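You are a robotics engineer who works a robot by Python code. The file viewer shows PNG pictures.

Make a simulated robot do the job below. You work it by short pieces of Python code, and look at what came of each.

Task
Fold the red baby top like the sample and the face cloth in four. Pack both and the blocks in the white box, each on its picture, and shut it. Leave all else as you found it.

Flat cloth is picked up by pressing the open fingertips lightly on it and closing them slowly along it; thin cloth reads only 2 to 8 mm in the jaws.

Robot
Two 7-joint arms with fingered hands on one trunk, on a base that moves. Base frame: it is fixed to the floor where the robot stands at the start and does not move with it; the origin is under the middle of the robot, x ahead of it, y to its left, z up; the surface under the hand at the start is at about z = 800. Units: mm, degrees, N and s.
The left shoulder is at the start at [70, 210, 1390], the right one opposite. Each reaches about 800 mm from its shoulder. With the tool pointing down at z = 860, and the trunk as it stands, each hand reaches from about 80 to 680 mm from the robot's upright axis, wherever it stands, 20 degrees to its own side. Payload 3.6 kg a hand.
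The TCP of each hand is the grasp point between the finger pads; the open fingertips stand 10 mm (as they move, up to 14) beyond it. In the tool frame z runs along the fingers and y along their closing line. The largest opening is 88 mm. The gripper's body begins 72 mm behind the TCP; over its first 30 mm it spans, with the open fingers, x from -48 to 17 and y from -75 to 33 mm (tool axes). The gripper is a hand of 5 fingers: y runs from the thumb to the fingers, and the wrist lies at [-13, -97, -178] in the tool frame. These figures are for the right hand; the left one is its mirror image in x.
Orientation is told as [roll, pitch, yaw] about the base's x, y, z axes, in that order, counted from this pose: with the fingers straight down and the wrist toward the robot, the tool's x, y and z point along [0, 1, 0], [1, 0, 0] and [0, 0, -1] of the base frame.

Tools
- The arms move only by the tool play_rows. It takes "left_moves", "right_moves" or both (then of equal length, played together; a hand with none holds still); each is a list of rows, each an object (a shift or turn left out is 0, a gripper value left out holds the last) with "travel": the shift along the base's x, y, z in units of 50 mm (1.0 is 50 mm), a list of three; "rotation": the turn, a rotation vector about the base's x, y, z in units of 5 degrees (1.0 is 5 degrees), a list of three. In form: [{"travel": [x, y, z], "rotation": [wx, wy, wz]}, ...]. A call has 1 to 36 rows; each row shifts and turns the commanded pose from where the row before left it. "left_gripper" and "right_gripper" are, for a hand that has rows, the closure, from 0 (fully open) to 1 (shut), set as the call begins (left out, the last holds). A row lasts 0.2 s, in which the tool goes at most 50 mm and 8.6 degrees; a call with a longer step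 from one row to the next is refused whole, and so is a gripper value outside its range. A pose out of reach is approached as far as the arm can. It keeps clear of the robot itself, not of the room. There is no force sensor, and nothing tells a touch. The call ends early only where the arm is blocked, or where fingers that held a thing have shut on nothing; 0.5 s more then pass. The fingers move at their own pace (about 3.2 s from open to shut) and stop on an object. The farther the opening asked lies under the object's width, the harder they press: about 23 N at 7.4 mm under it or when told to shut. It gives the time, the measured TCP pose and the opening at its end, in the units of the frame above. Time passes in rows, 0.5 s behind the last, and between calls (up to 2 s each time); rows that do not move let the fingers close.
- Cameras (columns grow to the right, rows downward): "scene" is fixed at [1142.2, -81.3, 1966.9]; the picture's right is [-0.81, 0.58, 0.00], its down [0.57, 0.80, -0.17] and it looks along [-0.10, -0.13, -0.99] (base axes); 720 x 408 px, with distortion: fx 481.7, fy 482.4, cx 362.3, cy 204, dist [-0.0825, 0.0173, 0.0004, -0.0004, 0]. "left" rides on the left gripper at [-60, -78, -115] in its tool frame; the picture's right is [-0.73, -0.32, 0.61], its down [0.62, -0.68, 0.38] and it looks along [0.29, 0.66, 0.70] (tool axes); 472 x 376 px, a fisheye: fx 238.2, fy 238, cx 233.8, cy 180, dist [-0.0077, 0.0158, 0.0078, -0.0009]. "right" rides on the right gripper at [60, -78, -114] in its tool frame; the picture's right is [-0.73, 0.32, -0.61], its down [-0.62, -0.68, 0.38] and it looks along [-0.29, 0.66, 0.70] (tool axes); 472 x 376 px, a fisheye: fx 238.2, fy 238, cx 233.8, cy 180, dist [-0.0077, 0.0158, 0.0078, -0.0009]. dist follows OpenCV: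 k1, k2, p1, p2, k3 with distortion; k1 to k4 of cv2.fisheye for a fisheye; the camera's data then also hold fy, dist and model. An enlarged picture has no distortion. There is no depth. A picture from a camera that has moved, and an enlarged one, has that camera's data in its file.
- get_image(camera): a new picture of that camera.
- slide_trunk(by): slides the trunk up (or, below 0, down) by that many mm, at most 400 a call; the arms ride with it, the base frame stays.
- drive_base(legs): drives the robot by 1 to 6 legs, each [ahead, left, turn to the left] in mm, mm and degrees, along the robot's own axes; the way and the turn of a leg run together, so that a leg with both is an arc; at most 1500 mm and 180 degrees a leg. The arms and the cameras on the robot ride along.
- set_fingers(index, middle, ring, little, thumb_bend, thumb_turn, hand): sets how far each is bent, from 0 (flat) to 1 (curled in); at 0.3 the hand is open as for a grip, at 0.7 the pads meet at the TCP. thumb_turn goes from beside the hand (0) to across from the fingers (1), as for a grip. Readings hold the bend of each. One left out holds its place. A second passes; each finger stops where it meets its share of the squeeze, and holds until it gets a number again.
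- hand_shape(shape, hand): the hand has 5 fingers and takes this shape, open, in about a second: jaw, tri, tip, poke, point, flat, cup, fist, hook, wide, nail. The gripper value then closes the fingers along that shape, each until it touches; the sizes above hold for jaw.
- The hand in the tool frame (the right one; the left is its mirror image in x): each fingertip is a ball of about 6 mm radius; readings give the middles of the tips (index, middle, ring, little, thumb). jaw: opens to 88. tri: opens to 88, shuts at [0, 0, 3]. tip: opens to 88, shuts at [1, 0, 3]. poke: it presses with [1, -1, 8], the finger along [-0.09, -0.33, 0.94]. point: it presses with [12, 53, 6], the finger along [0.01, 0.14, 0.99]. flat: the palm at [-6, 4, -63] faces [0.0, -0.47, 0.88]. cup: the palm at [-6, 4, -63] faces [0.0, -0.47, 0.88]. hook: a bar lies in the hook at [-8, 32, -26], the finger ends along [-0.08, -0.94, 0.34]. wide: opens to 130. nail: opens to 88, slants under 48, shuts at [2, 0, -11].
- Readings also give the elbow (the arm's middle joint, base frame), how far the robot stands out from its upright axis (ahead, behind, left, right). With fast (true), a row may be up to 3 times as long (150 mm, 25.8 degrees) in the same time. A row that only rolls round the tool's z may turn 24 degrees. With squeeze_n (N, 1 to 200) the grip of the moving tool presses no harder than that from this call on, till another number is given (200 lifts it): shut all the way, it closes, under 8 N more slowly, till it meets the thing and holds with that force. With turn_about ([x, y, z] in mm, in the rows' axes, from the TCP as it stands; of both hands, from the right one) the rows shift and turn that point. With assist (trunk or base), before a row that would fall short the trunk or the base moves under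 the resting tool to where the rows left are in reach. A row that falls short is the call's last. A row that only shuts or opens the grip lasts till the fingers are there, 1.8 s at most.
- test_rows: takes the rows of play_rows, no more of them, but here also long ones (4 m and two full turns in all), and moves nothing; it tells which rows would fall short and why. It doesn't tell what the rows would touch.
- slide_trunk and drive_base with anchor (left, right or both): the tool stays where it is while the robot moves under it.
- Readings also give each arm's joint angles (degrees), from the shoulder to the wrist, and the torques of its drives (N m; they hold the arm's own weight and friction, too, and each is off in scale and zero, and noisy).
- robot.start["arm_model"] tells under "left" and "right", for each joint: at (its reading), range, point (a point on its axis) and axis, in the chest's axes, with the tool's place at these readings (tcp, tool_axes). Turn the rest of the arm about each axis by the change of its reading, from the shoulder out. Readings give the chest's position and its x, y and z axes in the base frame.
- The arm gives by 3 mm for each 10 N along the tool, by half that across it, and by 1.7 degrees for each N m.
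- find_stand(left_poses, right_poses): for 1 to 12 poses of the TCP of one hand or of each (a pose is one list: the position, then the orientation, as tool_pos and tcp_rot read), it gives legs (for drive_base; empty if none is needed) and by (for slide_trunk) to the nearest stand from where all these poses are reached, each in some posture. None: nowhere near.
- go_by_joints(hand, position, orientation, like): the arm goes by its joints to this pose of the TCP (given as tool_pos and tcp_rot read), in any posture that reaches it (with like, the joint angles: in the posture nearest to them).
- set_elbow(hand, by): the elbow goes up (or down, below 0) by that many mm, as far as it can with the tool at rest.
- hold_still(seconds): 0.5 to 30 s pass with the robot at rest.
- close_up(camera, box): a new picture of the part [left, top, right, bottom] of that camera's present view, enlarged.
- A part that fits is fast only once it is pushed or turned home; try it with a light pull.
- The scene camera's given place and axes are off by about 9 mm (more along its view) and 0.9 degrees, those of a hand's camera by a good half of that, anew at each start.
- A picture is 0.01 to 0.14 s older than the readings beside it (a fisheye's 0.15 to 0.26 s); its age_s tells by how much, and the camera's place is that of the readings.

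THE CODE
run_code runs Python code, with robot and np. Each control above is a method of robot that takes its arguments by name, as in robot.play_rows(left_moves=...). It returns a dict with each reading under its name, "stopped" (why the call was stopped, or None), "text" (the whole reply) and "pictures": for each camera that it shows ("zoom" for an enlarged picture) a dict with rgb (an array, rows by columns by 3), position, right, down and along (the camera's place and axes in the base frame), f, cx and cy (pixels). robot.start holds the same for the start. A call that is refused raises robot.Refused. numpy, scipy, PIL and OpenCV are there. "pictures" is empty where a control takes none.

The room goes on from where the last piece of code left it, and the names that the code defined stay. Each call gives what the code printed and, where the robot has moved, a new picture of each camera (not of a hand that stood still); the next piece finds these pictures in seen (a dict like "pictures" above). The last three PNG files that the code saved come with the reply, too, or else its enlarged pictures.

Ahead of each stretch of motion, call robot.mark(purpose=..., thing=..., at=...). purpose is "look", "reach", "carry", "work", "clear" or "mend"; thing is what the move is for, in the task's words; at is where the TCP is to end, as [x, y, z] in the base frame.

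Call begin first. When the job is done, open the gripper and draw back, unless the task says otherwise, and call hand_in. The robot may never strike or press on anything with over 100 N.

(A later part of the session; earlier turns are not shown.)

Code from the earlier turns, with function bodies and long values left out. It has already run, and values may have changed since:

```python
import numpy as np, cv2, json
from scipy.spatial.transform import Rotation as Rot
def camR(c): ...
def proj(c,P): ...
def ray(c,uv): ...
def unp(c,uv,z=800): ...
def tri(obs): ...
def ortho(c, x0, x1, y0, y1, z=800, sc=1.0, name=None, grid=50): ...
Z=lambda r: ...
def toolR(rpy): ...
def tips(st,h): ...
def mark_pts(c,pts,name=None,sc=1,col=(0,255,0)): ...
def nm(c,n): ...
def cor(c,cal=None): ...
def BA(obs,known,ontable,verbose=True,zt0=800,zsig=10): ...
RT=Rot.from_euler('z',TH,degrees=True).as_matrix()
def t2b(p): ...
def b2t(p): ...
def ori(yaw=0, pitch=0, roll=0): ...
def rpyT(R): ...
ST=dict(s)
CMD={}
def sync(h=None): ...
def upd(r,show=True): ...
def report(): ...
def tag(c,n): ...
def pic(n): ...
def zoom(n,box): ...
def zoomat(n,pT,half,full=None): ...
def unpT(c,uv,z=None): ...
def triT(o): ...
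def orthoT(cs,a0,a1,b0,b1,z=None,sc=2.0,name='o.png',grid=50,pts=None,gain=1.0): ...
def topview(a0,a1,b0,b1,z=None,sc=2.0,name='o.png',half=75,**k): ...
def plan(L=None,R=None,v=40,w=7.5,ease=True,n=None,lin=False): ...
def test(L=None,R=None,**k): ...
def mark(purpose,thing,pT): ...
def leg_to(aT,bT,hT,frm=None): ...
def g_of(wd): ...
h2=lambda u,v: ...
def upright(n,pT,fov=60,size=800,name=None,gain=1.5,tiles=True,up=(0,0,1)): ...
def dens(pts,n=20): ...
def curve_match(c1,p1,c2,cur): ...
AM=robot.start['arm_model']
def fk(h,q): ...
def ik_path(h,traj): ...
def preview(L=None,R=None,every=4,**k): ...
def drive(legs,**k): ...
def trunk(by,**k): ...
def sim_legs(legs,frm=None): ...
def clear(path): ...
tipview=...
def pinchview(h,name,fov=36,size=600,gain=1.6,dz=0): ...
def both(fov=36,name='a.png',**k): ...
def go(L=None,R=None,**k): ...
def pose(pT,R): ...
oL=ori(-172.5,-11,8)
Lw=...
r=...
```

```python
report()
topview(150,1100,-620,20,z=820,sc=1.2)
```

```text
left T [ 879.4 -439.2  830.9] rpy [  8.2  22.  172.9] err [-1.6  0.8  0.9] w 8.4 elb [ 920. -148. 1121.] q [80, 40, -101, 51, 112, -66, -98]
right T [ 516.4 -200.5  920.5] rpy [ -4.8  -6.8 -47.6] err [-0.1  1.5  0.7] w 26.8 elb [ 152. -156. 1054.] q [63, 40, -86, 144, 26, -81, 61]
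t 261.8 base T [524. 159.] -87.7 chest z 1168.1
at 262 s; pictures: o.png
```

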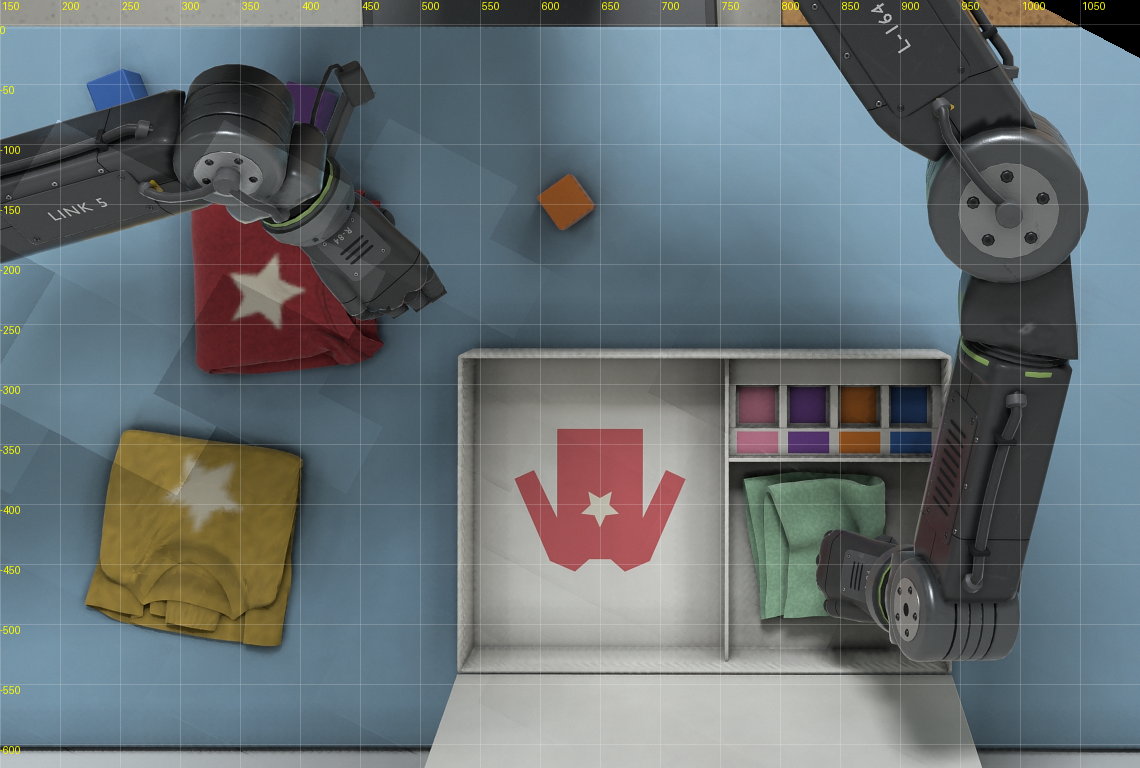

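```python
import inspect
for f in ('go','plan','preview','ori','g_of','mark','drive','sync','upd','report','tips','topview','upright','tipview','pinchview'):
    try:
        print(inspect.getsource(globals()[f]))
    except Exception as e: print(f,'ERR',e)
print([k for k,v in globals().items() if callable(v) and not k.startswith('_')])
print(CMD)
print(tips(ST,'left'))
c=pic('left')
from PIL import Image
Image.fromarray(c['rgb']).resize((944,752),Image.LANCZOS).save('l.png')
```

```text
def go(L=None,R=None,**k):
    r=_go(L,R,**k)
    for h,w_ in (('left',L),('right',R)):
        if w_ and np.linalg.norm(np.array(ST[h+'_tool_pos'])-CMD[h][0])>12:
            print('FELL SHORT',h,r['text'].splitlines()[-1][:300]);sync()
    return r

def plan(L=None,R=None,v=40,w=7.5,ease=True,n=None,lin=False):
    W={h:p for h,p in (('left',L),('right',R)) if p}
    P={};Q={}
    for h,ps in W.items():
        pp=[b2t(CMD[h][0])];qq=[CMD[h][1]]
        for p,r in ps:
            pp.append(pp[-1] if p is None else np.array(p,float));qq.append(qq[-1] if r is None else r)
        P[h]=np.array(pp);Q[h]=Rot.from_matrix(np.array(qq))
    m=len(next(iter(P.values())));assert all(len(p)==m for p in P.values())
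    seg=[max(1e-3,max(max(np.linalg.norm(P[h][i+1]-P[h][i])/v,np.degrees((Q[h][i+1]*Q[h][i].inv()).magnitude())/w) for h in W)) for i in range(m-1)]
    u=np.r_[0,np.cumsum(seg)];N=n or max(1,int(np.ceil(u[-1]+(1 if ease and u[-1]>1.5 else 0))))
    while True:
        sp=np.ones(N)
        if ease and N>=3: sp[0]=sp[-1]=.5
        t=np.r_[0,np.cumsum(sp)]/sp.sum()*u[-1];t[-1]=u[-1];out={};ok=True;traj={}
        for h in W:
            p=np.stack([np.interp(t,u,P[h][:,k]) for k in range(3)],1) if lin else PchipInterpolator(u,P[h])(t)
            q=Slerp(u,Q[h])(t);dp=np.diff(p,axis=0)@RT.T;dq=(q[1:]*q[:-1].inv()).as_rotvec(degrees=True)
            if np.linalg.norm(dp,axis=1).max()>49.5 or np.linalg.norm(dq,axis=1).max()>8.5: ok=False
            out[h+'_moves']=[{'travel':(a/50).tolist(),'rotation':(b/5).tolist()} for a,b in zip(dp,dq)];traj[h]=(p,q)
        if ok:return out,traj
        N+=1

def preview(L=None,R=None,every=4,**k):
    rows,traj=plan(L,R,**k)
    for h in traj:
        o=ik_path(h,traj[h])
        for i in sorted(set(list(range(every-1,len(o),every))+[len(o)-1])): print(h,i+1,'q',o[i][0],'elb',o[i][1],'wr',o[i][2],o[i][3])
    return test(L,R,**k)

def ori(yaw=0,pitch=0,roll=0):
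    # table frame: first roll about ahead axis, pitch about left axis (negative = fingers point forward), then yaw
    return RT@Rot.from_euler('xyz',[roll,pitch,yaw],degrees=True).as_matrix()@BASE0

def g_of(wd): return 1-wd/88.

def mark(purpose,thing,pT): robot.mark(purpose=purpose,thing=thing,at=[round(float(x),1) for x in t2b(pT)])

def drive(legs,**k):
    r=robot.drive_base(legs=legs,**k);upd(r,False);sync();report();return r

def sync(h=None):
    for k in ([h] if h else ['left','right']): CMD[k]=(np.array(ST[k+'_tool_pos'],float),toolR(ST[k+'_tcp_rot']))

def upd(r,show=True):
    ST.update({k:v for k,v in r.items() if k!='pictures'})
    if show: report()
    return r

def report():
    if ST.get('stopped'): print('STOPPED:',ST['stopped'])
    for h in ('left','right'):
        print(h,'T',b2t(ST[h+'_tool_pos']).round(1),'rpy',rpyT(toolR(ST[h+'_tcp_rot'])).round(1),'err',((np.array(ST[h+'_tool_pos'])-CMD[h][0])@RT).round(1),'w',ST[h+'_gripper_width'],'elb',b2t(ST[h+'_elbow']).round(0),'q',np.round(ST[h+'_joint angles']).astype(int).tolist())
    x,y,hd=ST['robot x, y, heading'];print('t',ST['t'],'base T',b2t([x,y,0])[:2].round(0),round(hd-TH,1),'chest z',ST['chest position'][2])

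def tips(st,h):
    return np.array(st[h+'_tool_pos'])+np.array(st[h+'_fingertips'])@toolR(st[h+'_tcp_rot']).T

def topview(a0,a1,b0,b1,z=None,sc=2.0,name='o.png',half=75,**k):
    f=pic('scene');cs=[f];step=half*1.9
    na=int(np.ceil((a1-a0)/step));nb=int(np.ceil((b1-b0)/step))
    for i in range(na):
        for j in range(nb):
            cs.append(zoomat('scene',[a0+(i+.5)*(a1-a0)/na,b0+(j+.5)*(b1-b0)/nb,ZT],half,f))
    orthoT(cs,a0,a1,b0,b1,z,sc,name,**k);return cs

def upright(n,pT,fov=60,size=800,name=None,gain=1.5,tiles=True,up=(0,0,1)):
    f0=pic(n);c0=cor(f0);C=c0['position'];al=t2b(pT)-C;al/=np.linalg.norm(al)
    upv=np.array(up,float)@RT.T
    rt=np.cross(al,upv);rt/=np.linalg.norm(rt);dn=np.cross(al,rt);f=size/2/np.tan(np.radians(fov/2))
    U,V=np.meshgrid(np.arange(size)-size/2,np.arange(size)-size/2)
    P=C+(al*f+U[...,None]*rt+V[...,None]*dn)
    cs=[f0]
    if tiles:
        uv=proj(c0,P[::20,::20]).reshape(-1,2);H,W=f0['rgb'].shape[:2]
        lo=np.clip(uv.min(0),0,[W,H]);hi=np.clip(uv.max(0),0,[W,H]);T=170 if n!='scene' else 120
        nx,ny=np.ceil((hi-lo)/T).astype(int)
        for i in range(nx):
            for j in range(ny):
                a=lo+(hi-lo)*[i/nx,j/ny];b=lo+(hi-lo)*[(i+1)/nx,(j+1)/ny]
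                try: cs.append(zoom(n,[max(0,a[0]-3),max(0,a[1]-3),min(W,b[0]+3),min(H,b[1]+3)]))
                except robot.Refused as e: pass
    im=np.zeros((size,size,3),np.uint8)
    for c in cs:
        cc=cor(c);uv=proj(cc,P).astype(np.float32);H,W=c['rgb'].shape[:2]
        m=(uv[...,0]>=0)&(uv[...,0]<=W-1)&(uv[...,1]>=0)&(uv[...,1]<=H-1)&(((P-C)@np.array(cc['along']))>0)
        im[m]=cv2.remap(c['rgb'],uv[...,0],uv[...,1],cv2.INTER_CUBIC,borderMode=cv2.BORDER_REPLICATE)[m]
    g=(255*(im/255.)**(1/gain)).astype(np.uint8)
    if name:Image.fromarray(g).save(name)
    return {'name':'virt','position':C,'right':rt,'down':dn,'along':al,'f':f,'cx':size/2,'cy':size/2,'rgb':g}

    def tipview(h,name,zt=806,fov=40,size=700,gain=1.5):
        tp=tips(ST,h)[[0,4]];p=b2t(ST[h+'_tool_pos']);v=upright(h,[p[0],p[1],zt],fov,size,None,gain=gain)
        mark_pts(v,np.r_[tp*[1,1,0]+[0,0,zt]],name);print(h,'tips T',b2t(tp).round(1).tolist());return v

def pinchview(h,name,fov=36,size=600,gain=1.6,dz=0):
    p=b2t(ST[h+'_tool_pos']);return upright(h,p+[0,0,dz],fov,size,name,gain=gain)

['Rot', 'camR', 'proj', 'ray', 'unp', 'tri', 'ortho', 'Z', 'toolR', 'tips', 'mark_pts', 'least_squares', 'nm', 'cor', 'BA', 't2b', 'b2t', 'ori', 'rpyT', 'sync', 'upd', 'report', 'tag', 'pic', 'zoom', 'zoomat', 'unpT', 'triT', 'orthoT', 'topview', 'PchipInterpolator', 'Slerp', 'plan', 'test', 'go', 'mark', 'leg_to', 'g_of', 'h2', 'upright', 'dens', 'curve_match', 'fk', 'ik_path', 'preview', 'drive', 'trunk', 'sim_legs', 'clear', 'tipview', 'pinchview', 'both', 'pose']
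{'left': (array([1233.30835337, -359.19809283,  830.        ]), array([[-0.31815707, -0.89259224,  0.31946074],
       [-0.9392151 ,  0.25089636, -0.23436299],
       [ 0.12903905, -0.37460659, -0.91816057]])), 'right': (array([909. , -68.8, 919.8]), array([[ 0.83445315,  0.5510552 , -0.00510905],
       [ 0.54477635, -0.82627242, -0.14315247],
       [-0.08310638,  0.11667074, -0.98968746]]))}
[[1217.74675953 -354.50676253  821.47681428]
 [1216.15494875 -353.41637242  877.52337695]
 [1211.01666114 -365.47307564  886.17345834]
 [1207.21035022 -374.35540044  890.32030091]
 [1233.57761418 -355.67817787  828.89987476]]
at 262 s; pictures: l.png
```

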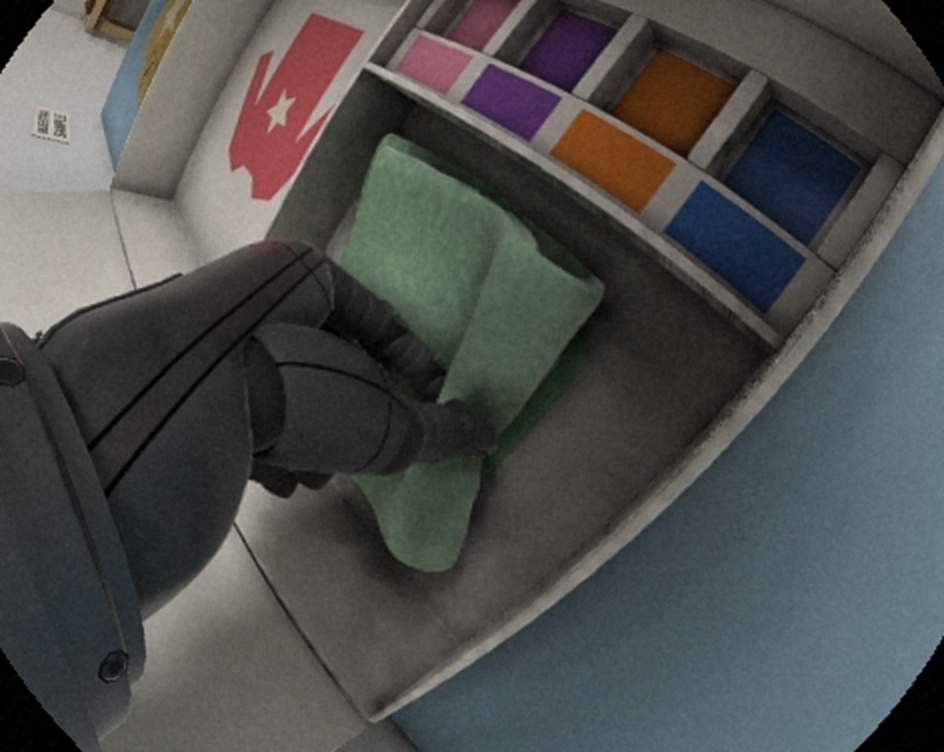

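```python
mark('carry','face cloth',(884,-442,826))
go(L=[((884,-442,826),None)],n=2,show=False)
mark('clear','face cloth',(880,-435,930))
go(L=[(None,None)],gl=g_of(28),n=1,hold=1,show=False)
go(L=[((884,-442,850),None),((880,-435,930),None)],v=30)
c=pic('left');Image.fromarray(c['rgb']).resize((944,752),Image.LANCZOS).save('l.png')
topview(520,960,-560,-250,z=815,sc=2.2)
```

```text
left T [ 880.3 -434.7  929.2] rpy [  8.2  22.2 172.8] err [ 0.3  0.3 -0.8] w 27.4 elb [ 943. -134. 1170.] q [91, 45, -101, 61, 110, -74, -91]
right T [ 517.1 -201.1  920.2] rpy [ -4.8  -6.7 -47.6] err [0.6 0.9 0.4] w 26.8 elb [ 152. -155. 1054.] q [63, 40, -86, 144, 26, -81, 61]
t 266.0 base T [524. 159.] -87.7 chest z 1169.1
at 266 s; pictures: scene, left, l.png, o.png
```

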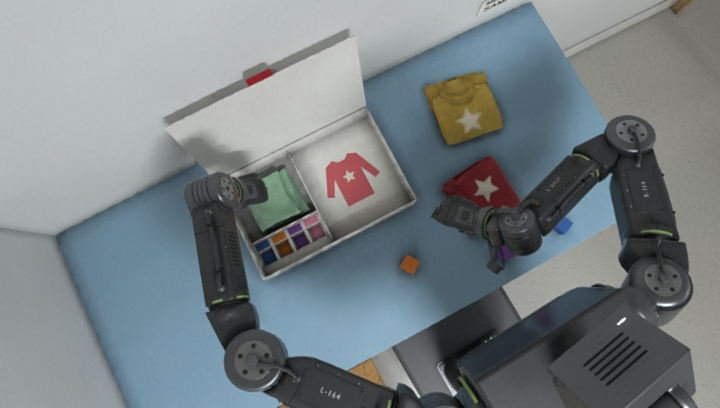

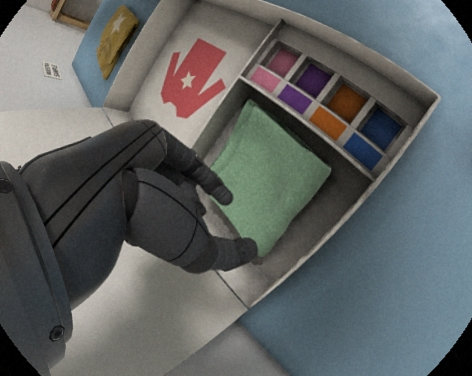

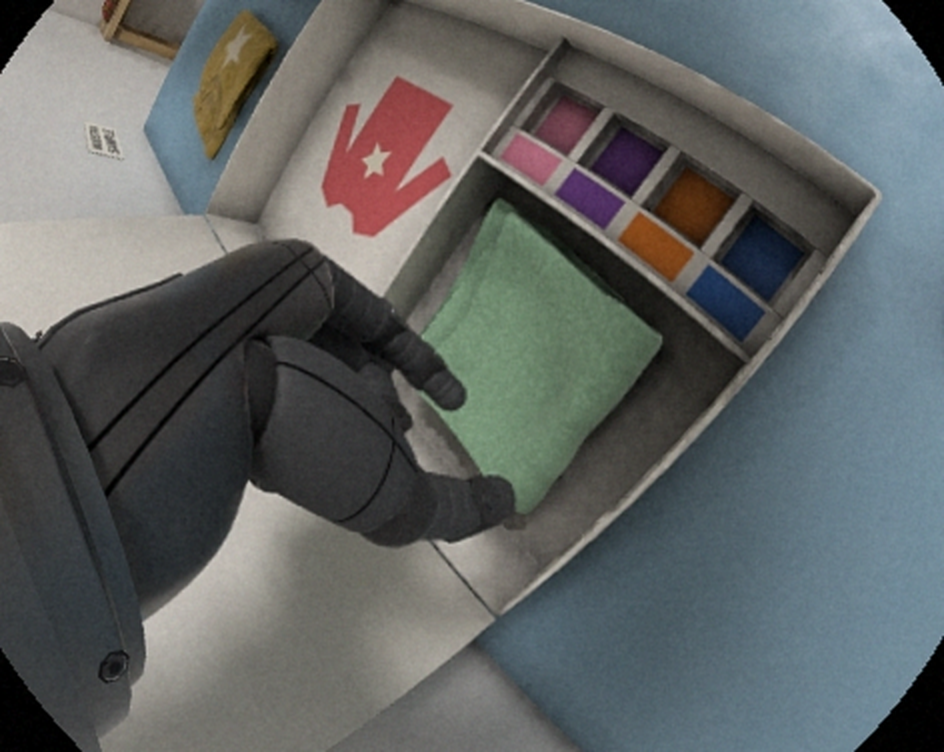

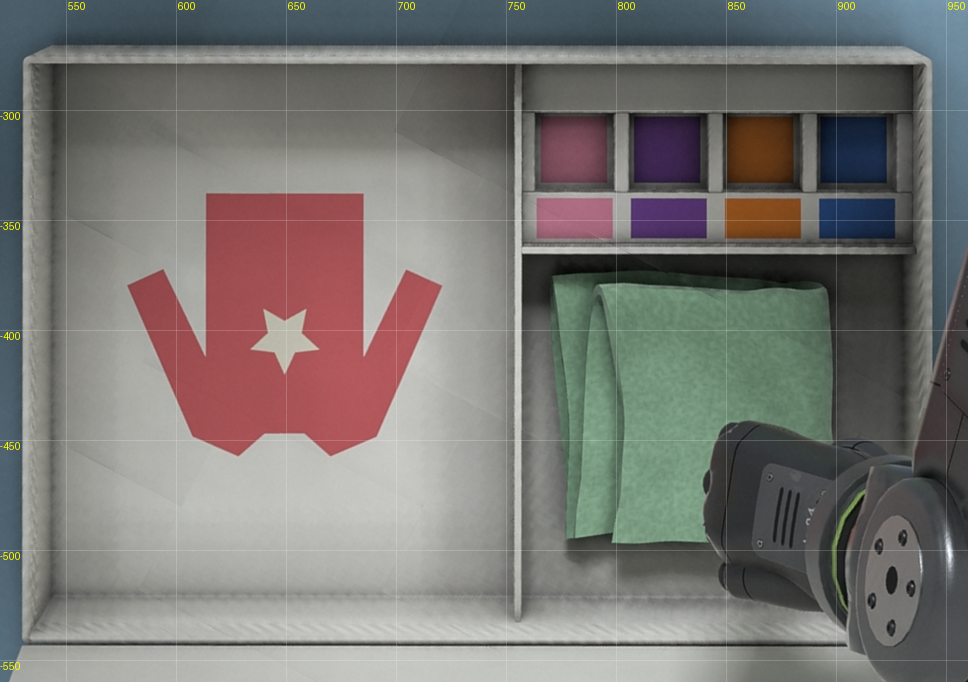

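```python
vL=upright('left',(843,-320,825),fov=75,size=1100,name='l.png',gain=1.6,up=(0,1,0))
```

```text
at 266 s; pictures: l.png
```

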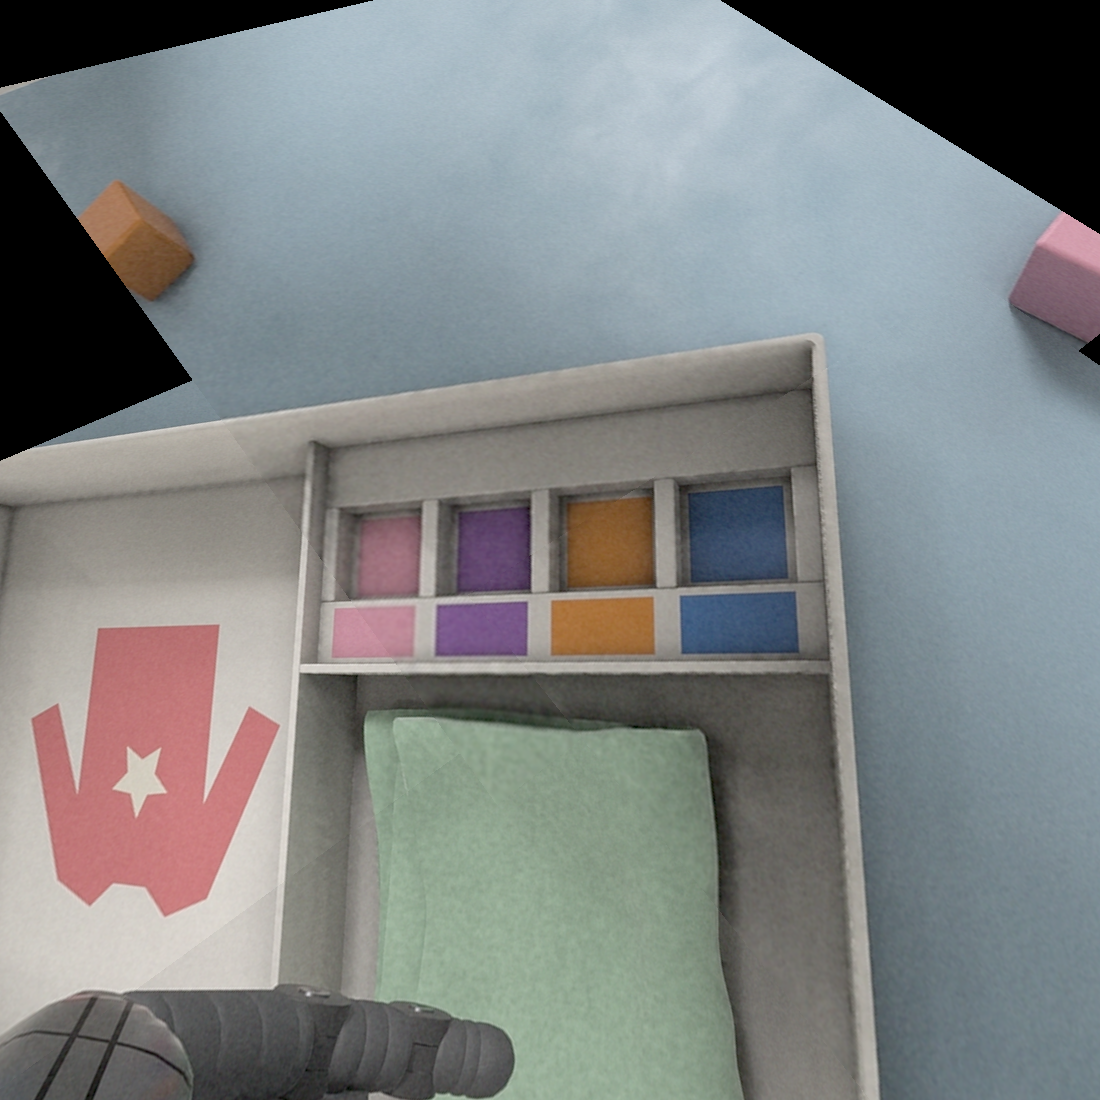

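```python
fS=pic('scene');fL=pic('left')
csS=[fS]+[zoomat('scene',(a,-320,825),45,fS) for a in (785,845,905)]
csL=[fL]+[zoomat('left',(a,-320,825),50,fL) for a in (780,822,864,906)]
orthoT(csS,745,945,-370,-265,831,6,'s.png',grid=10,gain=1.5)
orthoT(csL,745,945,-370,-265,831,6,'l.png',grid=10,gain=1.6)
print(b2t(cor(fS)['position']),b2t(cor(fL)['position']))
```

```text
[ 741.92626296 -171.7515631  1959.38925252] [ 923.26278695 -365.38209354 1053.55854127]
at 266 s; pictures: s.png, l.png
```

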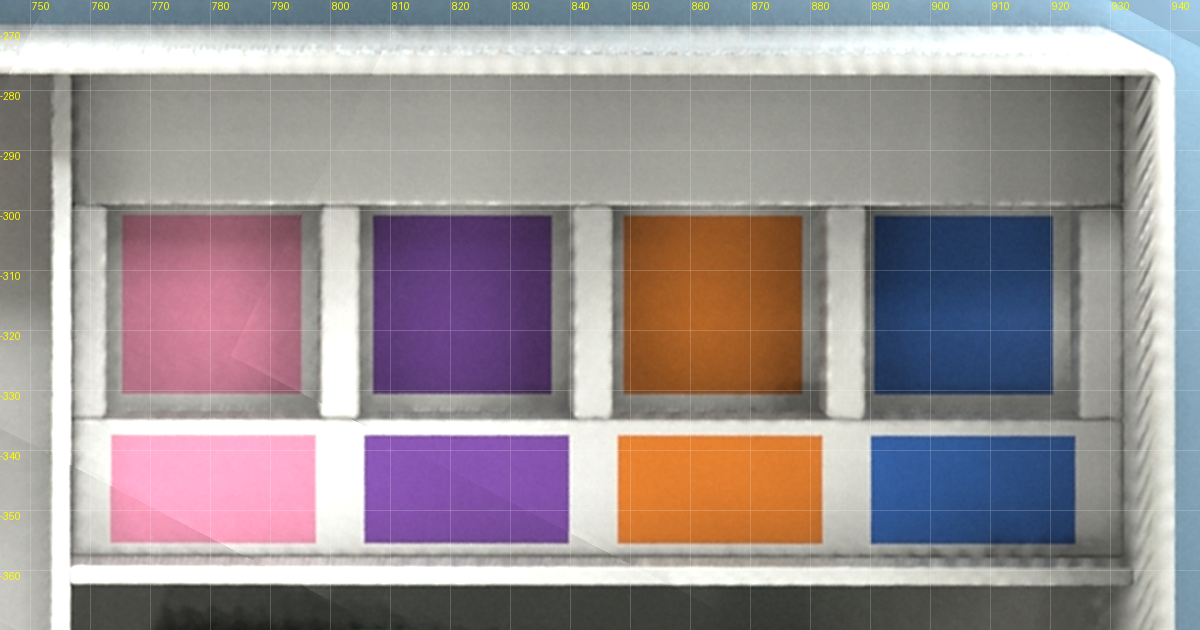

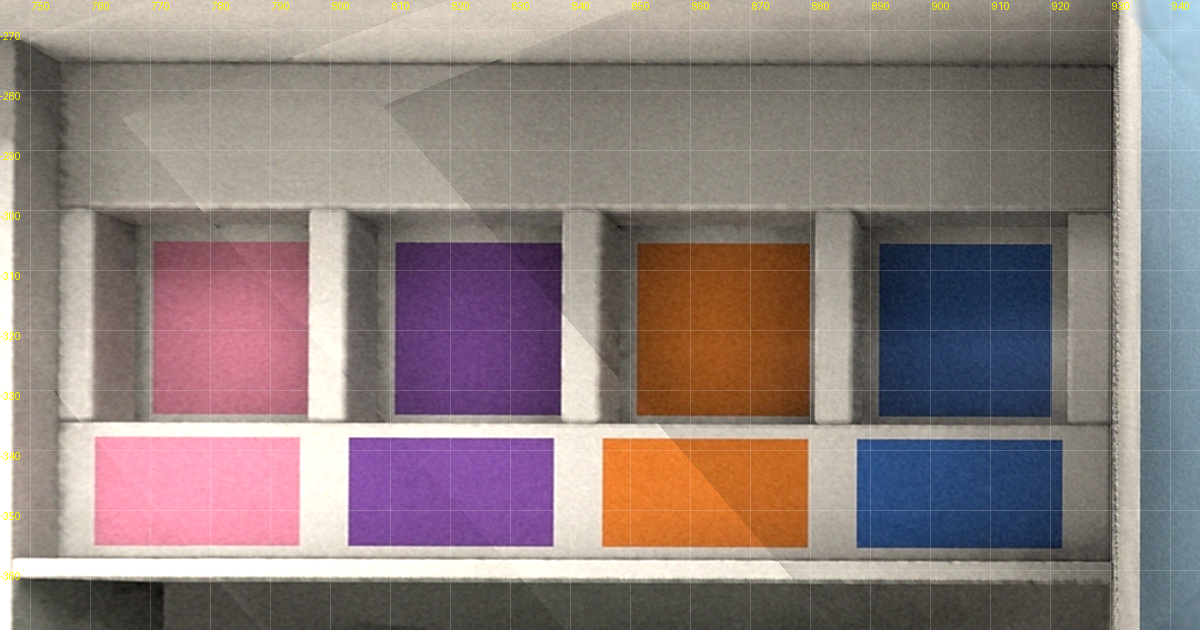

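```python
print(AM['left']['range']);print(AM['right']['range'])
for (bl,br) in ((-265,-148),(-148,-265)):
  RL=ori(180,11,0);RR=ori(0,-11,0)
  dl=-400-(-206)
  L=[((560,-330,940),RL),((322,bl,880),RL),((322,bl,812),RL),((400,bl,1020),RL),((720,bl+dl,1020),RL),((720,bl+dl,950),RL),((592,bl+dl,828),RL)]
  R=[((400,br,915),ori(-20,-10,0)),((322,br,880),RR),((322,br,812),RR),((400,br,1020),RR),((720,br+dl,1020),RR),((720,br+dl,950),RR),((592,br+dl,828),RR)]
  print('---',bl,br)
  r=preview(L,R,every=4,v=48)
upright('right',(380,-205,815),fov=80,size=800,name='r.png',gain=1.6,up=(0,1,0));
```

```text
[[-66.0, 170.0], [-23.0, 147.0], [-147.0, 147.0], [2.0, 144.0], [-164.0, 164.0], [-81.0, 81.0], [-172.0, 172.0]]
[[-66.0, 170.0], [-23.0, 147.0], [-147.0, 147.0], [2.0, 144.0], [-164.0, 164.0], [-81.0, 81.0], [-172.0, 172.0]]
--- -265 -148
left 4 q [  93.   44. -100.   80.  109.  -69.  -67.] elb [ 939. -138. 1175.] wr [ 803. -395. 1137.] 0.0
left 8 q [  93.   35. -100.   91.  107.  -63.  -44.] elb [ 902. -165. 1177.] wr [ 689. -361. 1136.] 0.0
left 12 q [  92.   19. -100.   92.  102.  -57.  -23.] elb [ 821. -202. 1175.] wr [ 560. -325. 1130.] 0.0
left 16 q [  88.   -7. -101.   76.   96.  -54.  -12.] elb [ 685. -208. 1152.] wr [ 408. -284. 1097.] 0.0
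left 20 q [  78.  -14. -107.   64.   92.  -47.  -16.] elb [ 647. -191. 1098.] wr [ 383. -278. 1006.] 0.0
left 24 q [ 94.  -3. -97.  83.  99. -57.  -9.] elb [ 706. -211. 1186.] wr [ 423. -278. 1153.] 0.0
left 28 q [ 99.  11. -93.  93. 104. -63. -12.] elb [ 782. -206. 1217.] wr [ 502. -290. 1213.] 0.0
left 32 q [ 97.  28. -93.  84. 113. -71. -40.] elb [ 867. -182. 1204.] wr [ 652. -380. 1213.] 0.0
left 36 q [ 96.  27. -94.  53. 119. -81. -68.] elb [ 861. -186. 1198.] wr [ 771. -464. 1213.] 6.3
left 40 q [ 89.  25. -98.  48. 120. -74. -75.] elb [ 853. -191. 1159.] wr [ 778. -472. 1124.] 0.0
left 44 q [  79.    9. -100.   36.  119.  -65.  -74.] elb [ 768. -205. 1107.] wr [ 674. -472. 1030.] 0.0
left 45 q [  78.    5. -101.   31.  120.  -65.  -74.] elb [ 746. -205. 1100.] wr [ 653. -472. 1021.] 0.0
right 4 q [ 62.  57. -87. 144.  30. -63.  49.] elb [  82. -100. 1080.] wr [ 372. -134. 1068.] 54.2
right 8 q [ 61.  76. -88. 144.  45. -41.  25.] elb [  30.  -24. 1121.] wr [ 294. -136. 1062.] 66.1
right 12 q [ 63.  87. -89. 144.  83. -31. -21.] elb [  14.   23. 1148.] wr [ 250. -130. 1068.] 9.5
right 16 q [ 62.  91. -90. 135. 114. -37. -63.] elb [  11.   45. 1159.] wr [ 201. -150. 1051.] 0.0
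right 20 q [ 55.  83. -96. 123. 119. -33. -82.] elb [  19.   12. 1128.] wr [ 193. -161.  969.] 0.0
right 24 q [ 70.  88. -82. 140. 116. -46. -52.] elb [  13.   28. 1159.] wr [ 233. -161. 1116.] 0.0
right 28 q [ 78.  71. -76. 142. 107. -50. -22.] elb [  42.  -61. 1150.] wr [ 311. -173. 1176.] 0.0
right 32 q [ 81.  34. -78. 115.  93. -51. -10.] elb [ 180. -196. 1133.] wr [ 462. -263. 1176.] 0.0
right 36 q [ 83.   8. -79.  78.  99. -53. -23.] elb [ 316. -229. 1139.] wr [ 581. -347. 1176.] 0.0
right 40 q [ 75.   6. -84.  72.  97. -46. -31.] elb [ 328. -221. 1095.] wr [ 588. -355. 1087.] 0.0
right 44 q [ 66.  21. -87.  80. 101. -41. -45.] elb [ 244. -197. 1050.] wr [ 484. -355.  992.] 0.0
right 45 q [ 65.  24. -87.  81. 103. -41. -48.] elb [ 229. -191. 1048.] wr [ 463. -355.  984.] 0.0
Traceback (most recent call last):
  File "code92", line 8, in <module>
    r=preview(L,R,every=4,v=48)
  File "code27", line 25, in preview
    return test(L,R,**k)
  File "code12", line 29, in test
    r=robot.test_rows(**rows);print(n,'rows:',r['text']);return r
Refused: the rows must be a list of 1 to 36 entries
at 266 s; pictures: none, as the robot has not moved
```

```python
def tlong(L=None,R=None):
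    kw={}
    for h,ps in (('left',L),('right',R)):
        if not ps: continue
        p0=b2t(CMD[h][0]);R0=CMD[h][1];rows=[]
        for p,r in ps:
            p=p0 if p is None else np.array(p,float);r=R0 if r is None else r
            rows.append({'travel':(((p-p0)@RT.T)/50).tolist(),'rotation':(Rot.from_matrix(r@R0.T).as_rotvec(degrees=True)/5).tolist()});p0,R0=p,r
        kw[h+'_moves']=rows
    r=robot.test_rows(**kw);print(r['text']);return r
def ikp(L=None,R=None,every=4,**k):
    rows,traj=plan(L,R,**k)
    for h in traj:
        o=ik_path(h,traj[h])
        for i in sorted(set(list(range(every-1,len(o),every))+[len(o)-1])): print(h,i+1,'q',o[i][0],'elb',o[i][1],'wr',o[i][2],o[i][3])
bl,br=-268,-145
RL=ori(180,11,0);RR=ori(0,-11,0);dl=-395-(-206)
L=[((700,-380,930),RL),((520,-330,915),RL),((322,bl,880),RL),((322,bl,812),RL),((420,bl-40,1020),RL),((720,bl+dl,1020),RL),((720,bl+dl,950),RL),((592,bl+dl,828),RL)]
R=[((440,-235,900),ori(-25,-8,0)),((360,-200,885),ori(-5,-10,0)),((322,br,880),RR),((322,br,812),RR),((420,br-40,1020),RR),((720,br+dl,1020),RR),((720,br+dl,950),RR),((592,br+dl,828),RR)]
tlong(L,R)
ikp(None,R,every=2,v=48)
upright('right',(380,-205,815),fov=80,size=800,name='r.png',gain=1.6,up=(0,1,0));
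```

```text
every row is in reach
left fingertips at the last pose, as now bent (base frame): [[926.0, -329.0, 821.0], [941.0, -338.0, 868.0], [939.0, -352.0, 874.0], [938.0, -362.0, 880.0], [966.0, -335.0, 829.0]]
right fingertips at the last pose, as now bent (base frame): [[983.0, -213.0, 829.0], [952.0, -215.0, 867.0], [947.0, -228.0, 872.0], [943.0, -238.0, 879.0], [945.0, -207.0, 822.0]]
right 2 q [ 64.  50. -85. 140.  34. -63.  48.] elb [ 109. -128. 1074.] wr [ 401. -148. 1078.] 0.0
right 4 q [ 65.  60. -85. 135.  51. -45.  25.] elb [  72.  -94. 1095.] wr [ 349. -183. 1068.] 0.0
right 6 q [ 65.  68. -87. 131.  76. -36.  -8.] elb [  48.  -62. 1112.] wr [ 299. -203. 1057.] 0.0
right 8 q [ 64.  76. -88. 128. 102. -36. -43.] elb [  30.  -26. 1126.] wr [ 249. -204. 1046.] 0.0
right 10 q [ 61.  88. -90. 131. 116. -39. -68.] elb [  13.   29. 1150.] wr [ 201. -166. 1039.] 0.0
right 12 q [ 56.  85. -95. 126. 119. -34. -80.] elb [  16.   20. 1136.] wr [ 193. -158.  985.] 0.0
right 14 q [ 57.  84. -95. 127. 117. -34. -77.] elb [  17.   17. 1135.] wr [ 199. -160.  989.] 0.0
right 16 q [ 65.  86. -87. 135. 114. -42. -59.] elb [  15.   18. 1149.] wr [ 225. -170. 1069.] 0.0
right 18 q [ 75.  80. -78. 138. 115. -50. -41.] elb [  24.  -15. 1153.] wr [ 262. -185. 1151.] 0.0
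right 20 q [ 79.  70. -76. 135. 111. -51. -29.] elb [  45.  -66. 1150.] wr [ 302. -203. 1176.] 0.0
right 22 q [ 80.  54. -77. 128. 102. -51. -19.] elb [  94. -133. 1139.] wr [ 367. -234. 1176.] 0.0
right 24 q [ 81.  36. -79. 114.  96. -52. -14.] elb [ 171. -191. 1135.] wr [ 449. -274. 1176.] 0.0
right 26 q [ 83.  20. -80.  96.  96. -52. -16.] elb [ 252. -222. 1136.] wr [ 527. -314. 1176.] 0.0
right 28 q [ 84.   9. -80.  80.  98. -52. -21.] elb [ 312. -229. 1140.] wr [ 580. -341. 1176.] 0.0
right 30 q [ 83.   6. -81.  77.  98. -51. -24.] elb [ 325. -228. 1133.] wr [ 591. -347. 1161.] 0.0
right 32 q [ 76.   6. -85.  75.  96. -45. -28.] elb [ 324. -221. 1096.] wr [ 588. -347. 1087.] 0.0
right 34 q [ 71.  12. -87.  77.  96. -42. -34.] elb [ 294. -213. 1070.] wr [ 552. -347. 1035.] 0.0
right 36 q [ 66.  22. -88.  82. 100. -40. -43.] elb [ 240. -196. 1052.] wr [ 484. -347.  993.] 0.0
right 37 q [ 66.  25. -88.  83. 102. -39. -46.] elb [ 224. -191. 1050.] wr [ 463. -347.  984.] 0.0
at 266 s; pictures: scene, r.png
```

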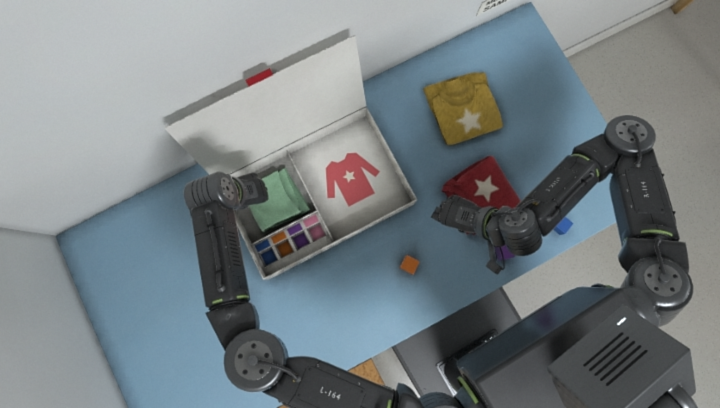

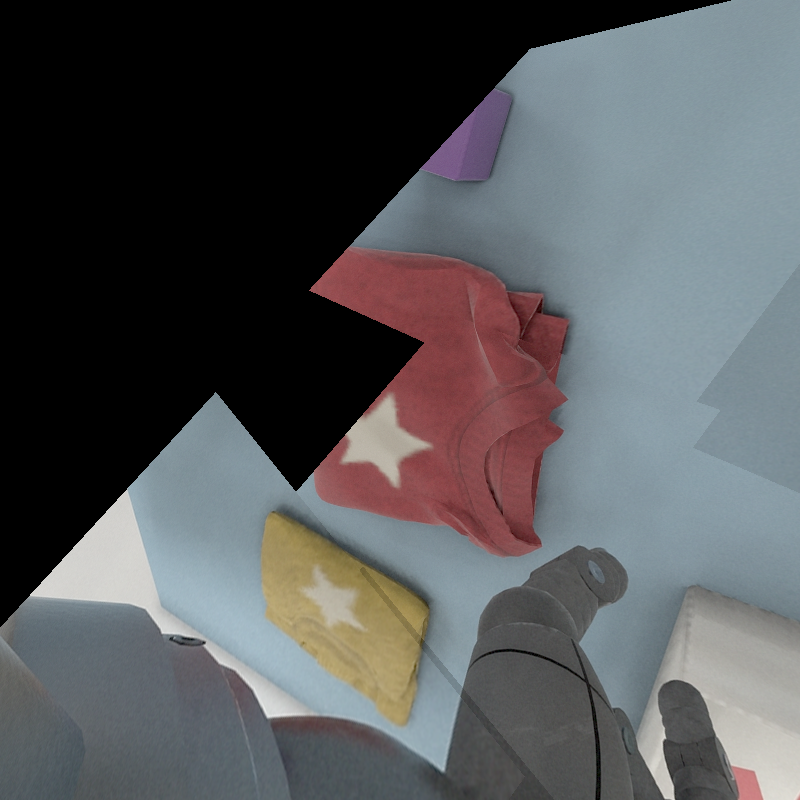

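```python
mark('reach','red baby top',(322,-268,865))
L=[((700,-385,928),RL),((520,-335,915),RL),((370,-280,888),RL),((322,bl,862),RL)]
R=[((440,-235,902),ori(-28,-8,0)),((375,-205,890),ori(-10,-10,0)),((332,-160,875),RR),((322,br,862),RR)]
r=tlong(L,R)
if 'every row' in r['text']:
    go(L,R,gl=g_of(40),gr=g_of(40),v=45)
    tipview('left','l.png',zt=808,fov=55);tipview('right','r.png',zt=808,fov=55)
    topview(200,520,-360,-60,z=815,sc=3)
```

```text
every row is in reach
left fingertips at the last pose, as now bent (base frame): [[687.0, -101.0, 855.0], [702.0, -110.0, 902.0], [701.0, -124.0, 908.0], [699.0, -134.0, 914.0], [728.0, -107.0, 863.0]]
right fingertips at the last pose, as now bent (base frame): [[744.0, 15.0, 863.0], [714.0, 13.0, 901.0], [708.0, -1.0, 906.0], [705.0, -10.0, 913.0], [706.0, 21.0, 856.0]]
left T [ 321.9 -267.4  862. ] rpy [-1.0e-01  1.1e+01  1.8e+02] err [-0.1  0.6  0. ] w 36.6 elb [ 662. -196. 1106.] q [78, -11, -97, 69, 86, -56, -13]
right T [ 321.2 -143.9  861.8] rpy [  0.  -11.1  -0.2] err [-0.8  1.1 -0.2] w 39.6 elb [  12.   34. 1151.] q [65, 88, -99, 131, 118, -37, -75]
t 270.2 base T [524. 159.] -87.7 chest z 1169.9
left tips T [[297.7, -267.0, 852.5], [348.8, -266.9, 864.2]]
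right tips T [[347.6, -143.8, 864.1], [296.1, -144.1, 855.3]]
at 270 s; pictures: scene, right, left, l.png, r.png, o.png
```

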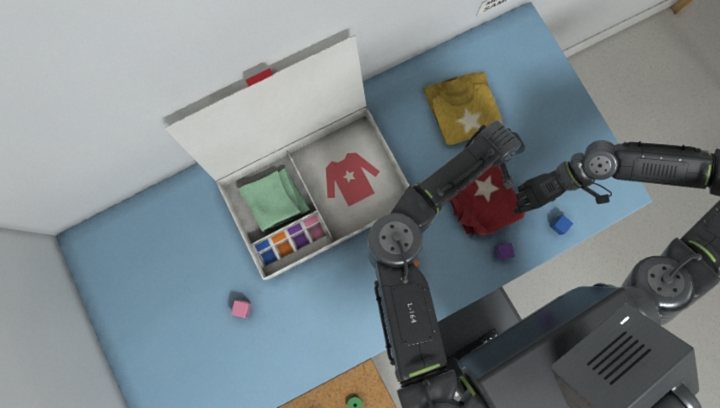

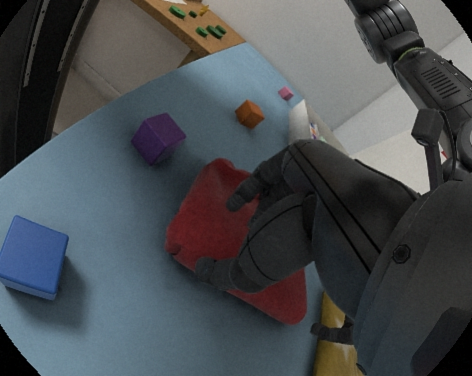

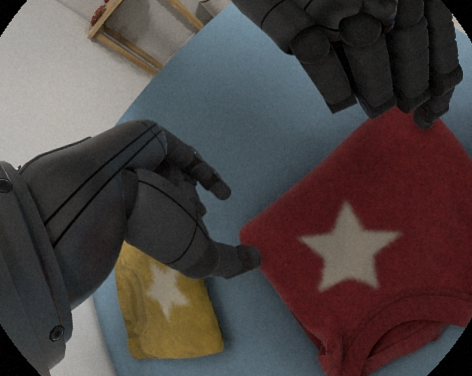

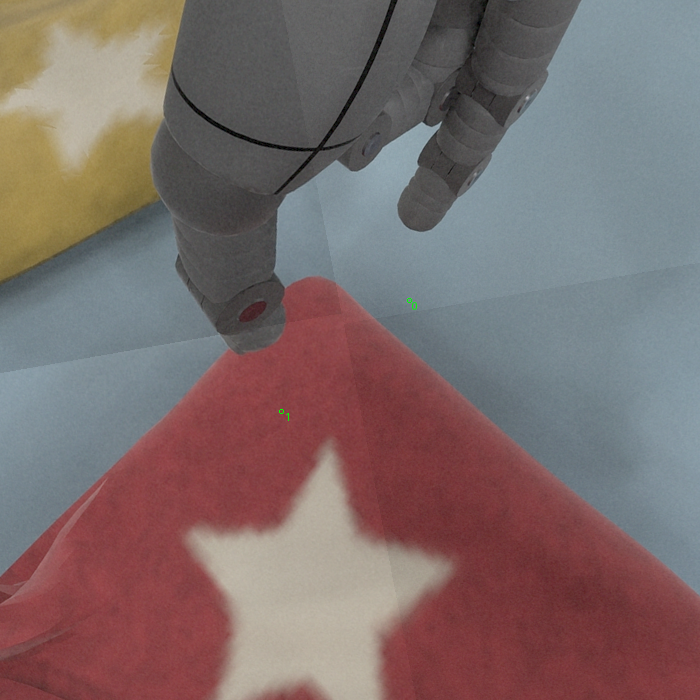

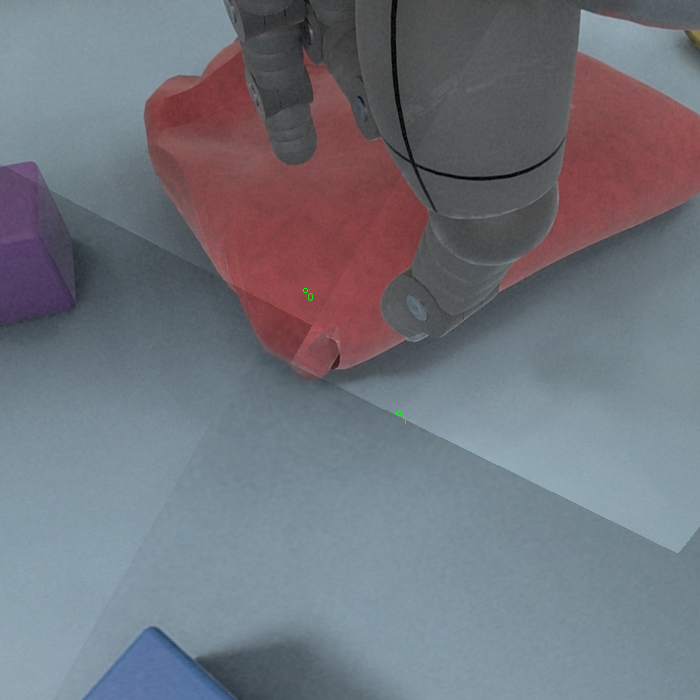

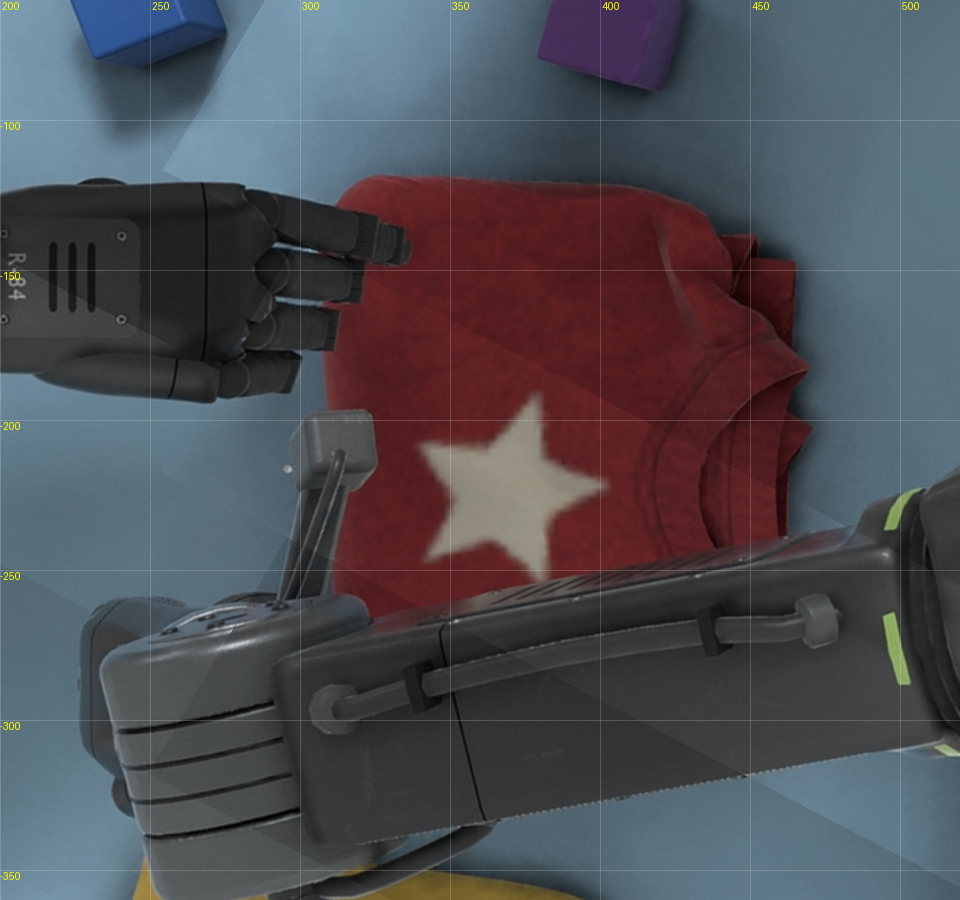

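```python
fL=pic('left');fR=pic('right')
orthoT([fL,zoomat('left',(325,-265,815),70,fL)],270,480,-320,-110,818,4,'l.png',grid=10,gain=1.7)
orthoT([fR,zoomat('right',(320,-140,815),70,fR),zoomat('right',(315,-230,815),70,fR)],270,480,-320,-110,810,4,'r.png',grid=10,gain=1.7)
print(b2t(cor(fL)['position']),b2t(cor(fR)['position']))
```

```text
[ 377.86644454 -208.72508804  986.66758156] [224.06332268 -84.71434099 966.26943427]
at 270 s; pictures: l.png, r.png
```

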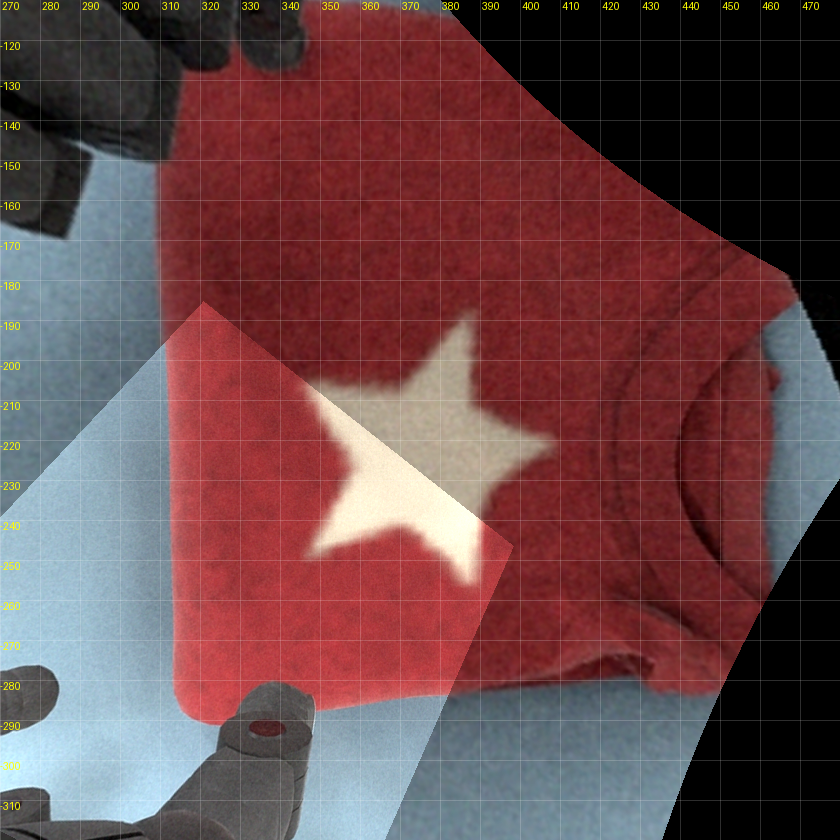

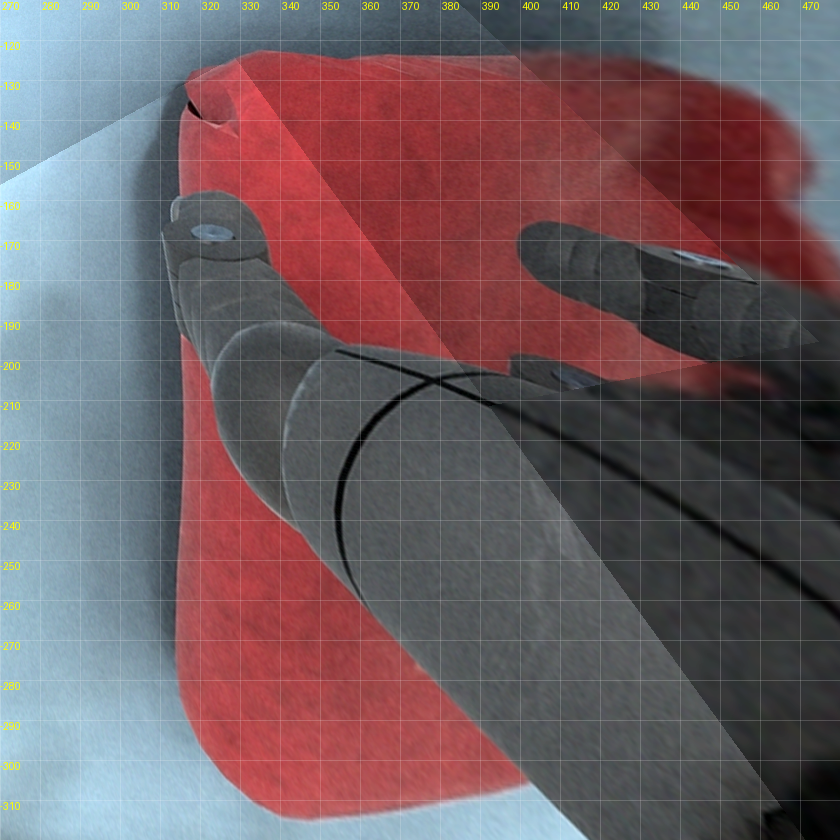

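```python
RL=ori(180,13,0);RR=ori(0,-15,0)
bl,br=-264,-147
mark('reach','red baby top',(324,bl,815))
go([((324,bl,840),RL),((324,bl,815),RL)],[((324,br-1,838),RR),((324,br-1,812.5),RR)],gl=g_of(47),gr=g_of(46),v=16)
for h in ('left','right'): print(h,b2t(tips(ST,h)[[0,4]]).round(1).tolist())
pinchview('left','l.png',fov=50);pinchview('right','r.png',fov=50);
```

```text
left T [ 324.  -262.8  816.8] rpy [  0.2  12.8 180. ] err [-0.   1.2  1.8] w 45.8 elb [ 653. -181. 1064.] q [69, -12, -94, 64, 78, -58, -15]
right T [ 322.2 -147.2  817.1] rpy [ -0.2 -14.6  -0.1] err [-1.8  0.8  4.6] w 45.6 elb [  17.   15. 1133.] q [60, 83, -102, 122, 129, -32, -92]
t 271.7 base T [524. 159.] -87.7 chest z 1170.0
left [[296.4, -264.2, 807.8], [354.6, -262.9, 820.5]]
right [[351.5, -147.2, 821.1], [296.4, -147.8, 808.0]]
at 273 s; pictures: scene, right, left, l.png, r.png
```

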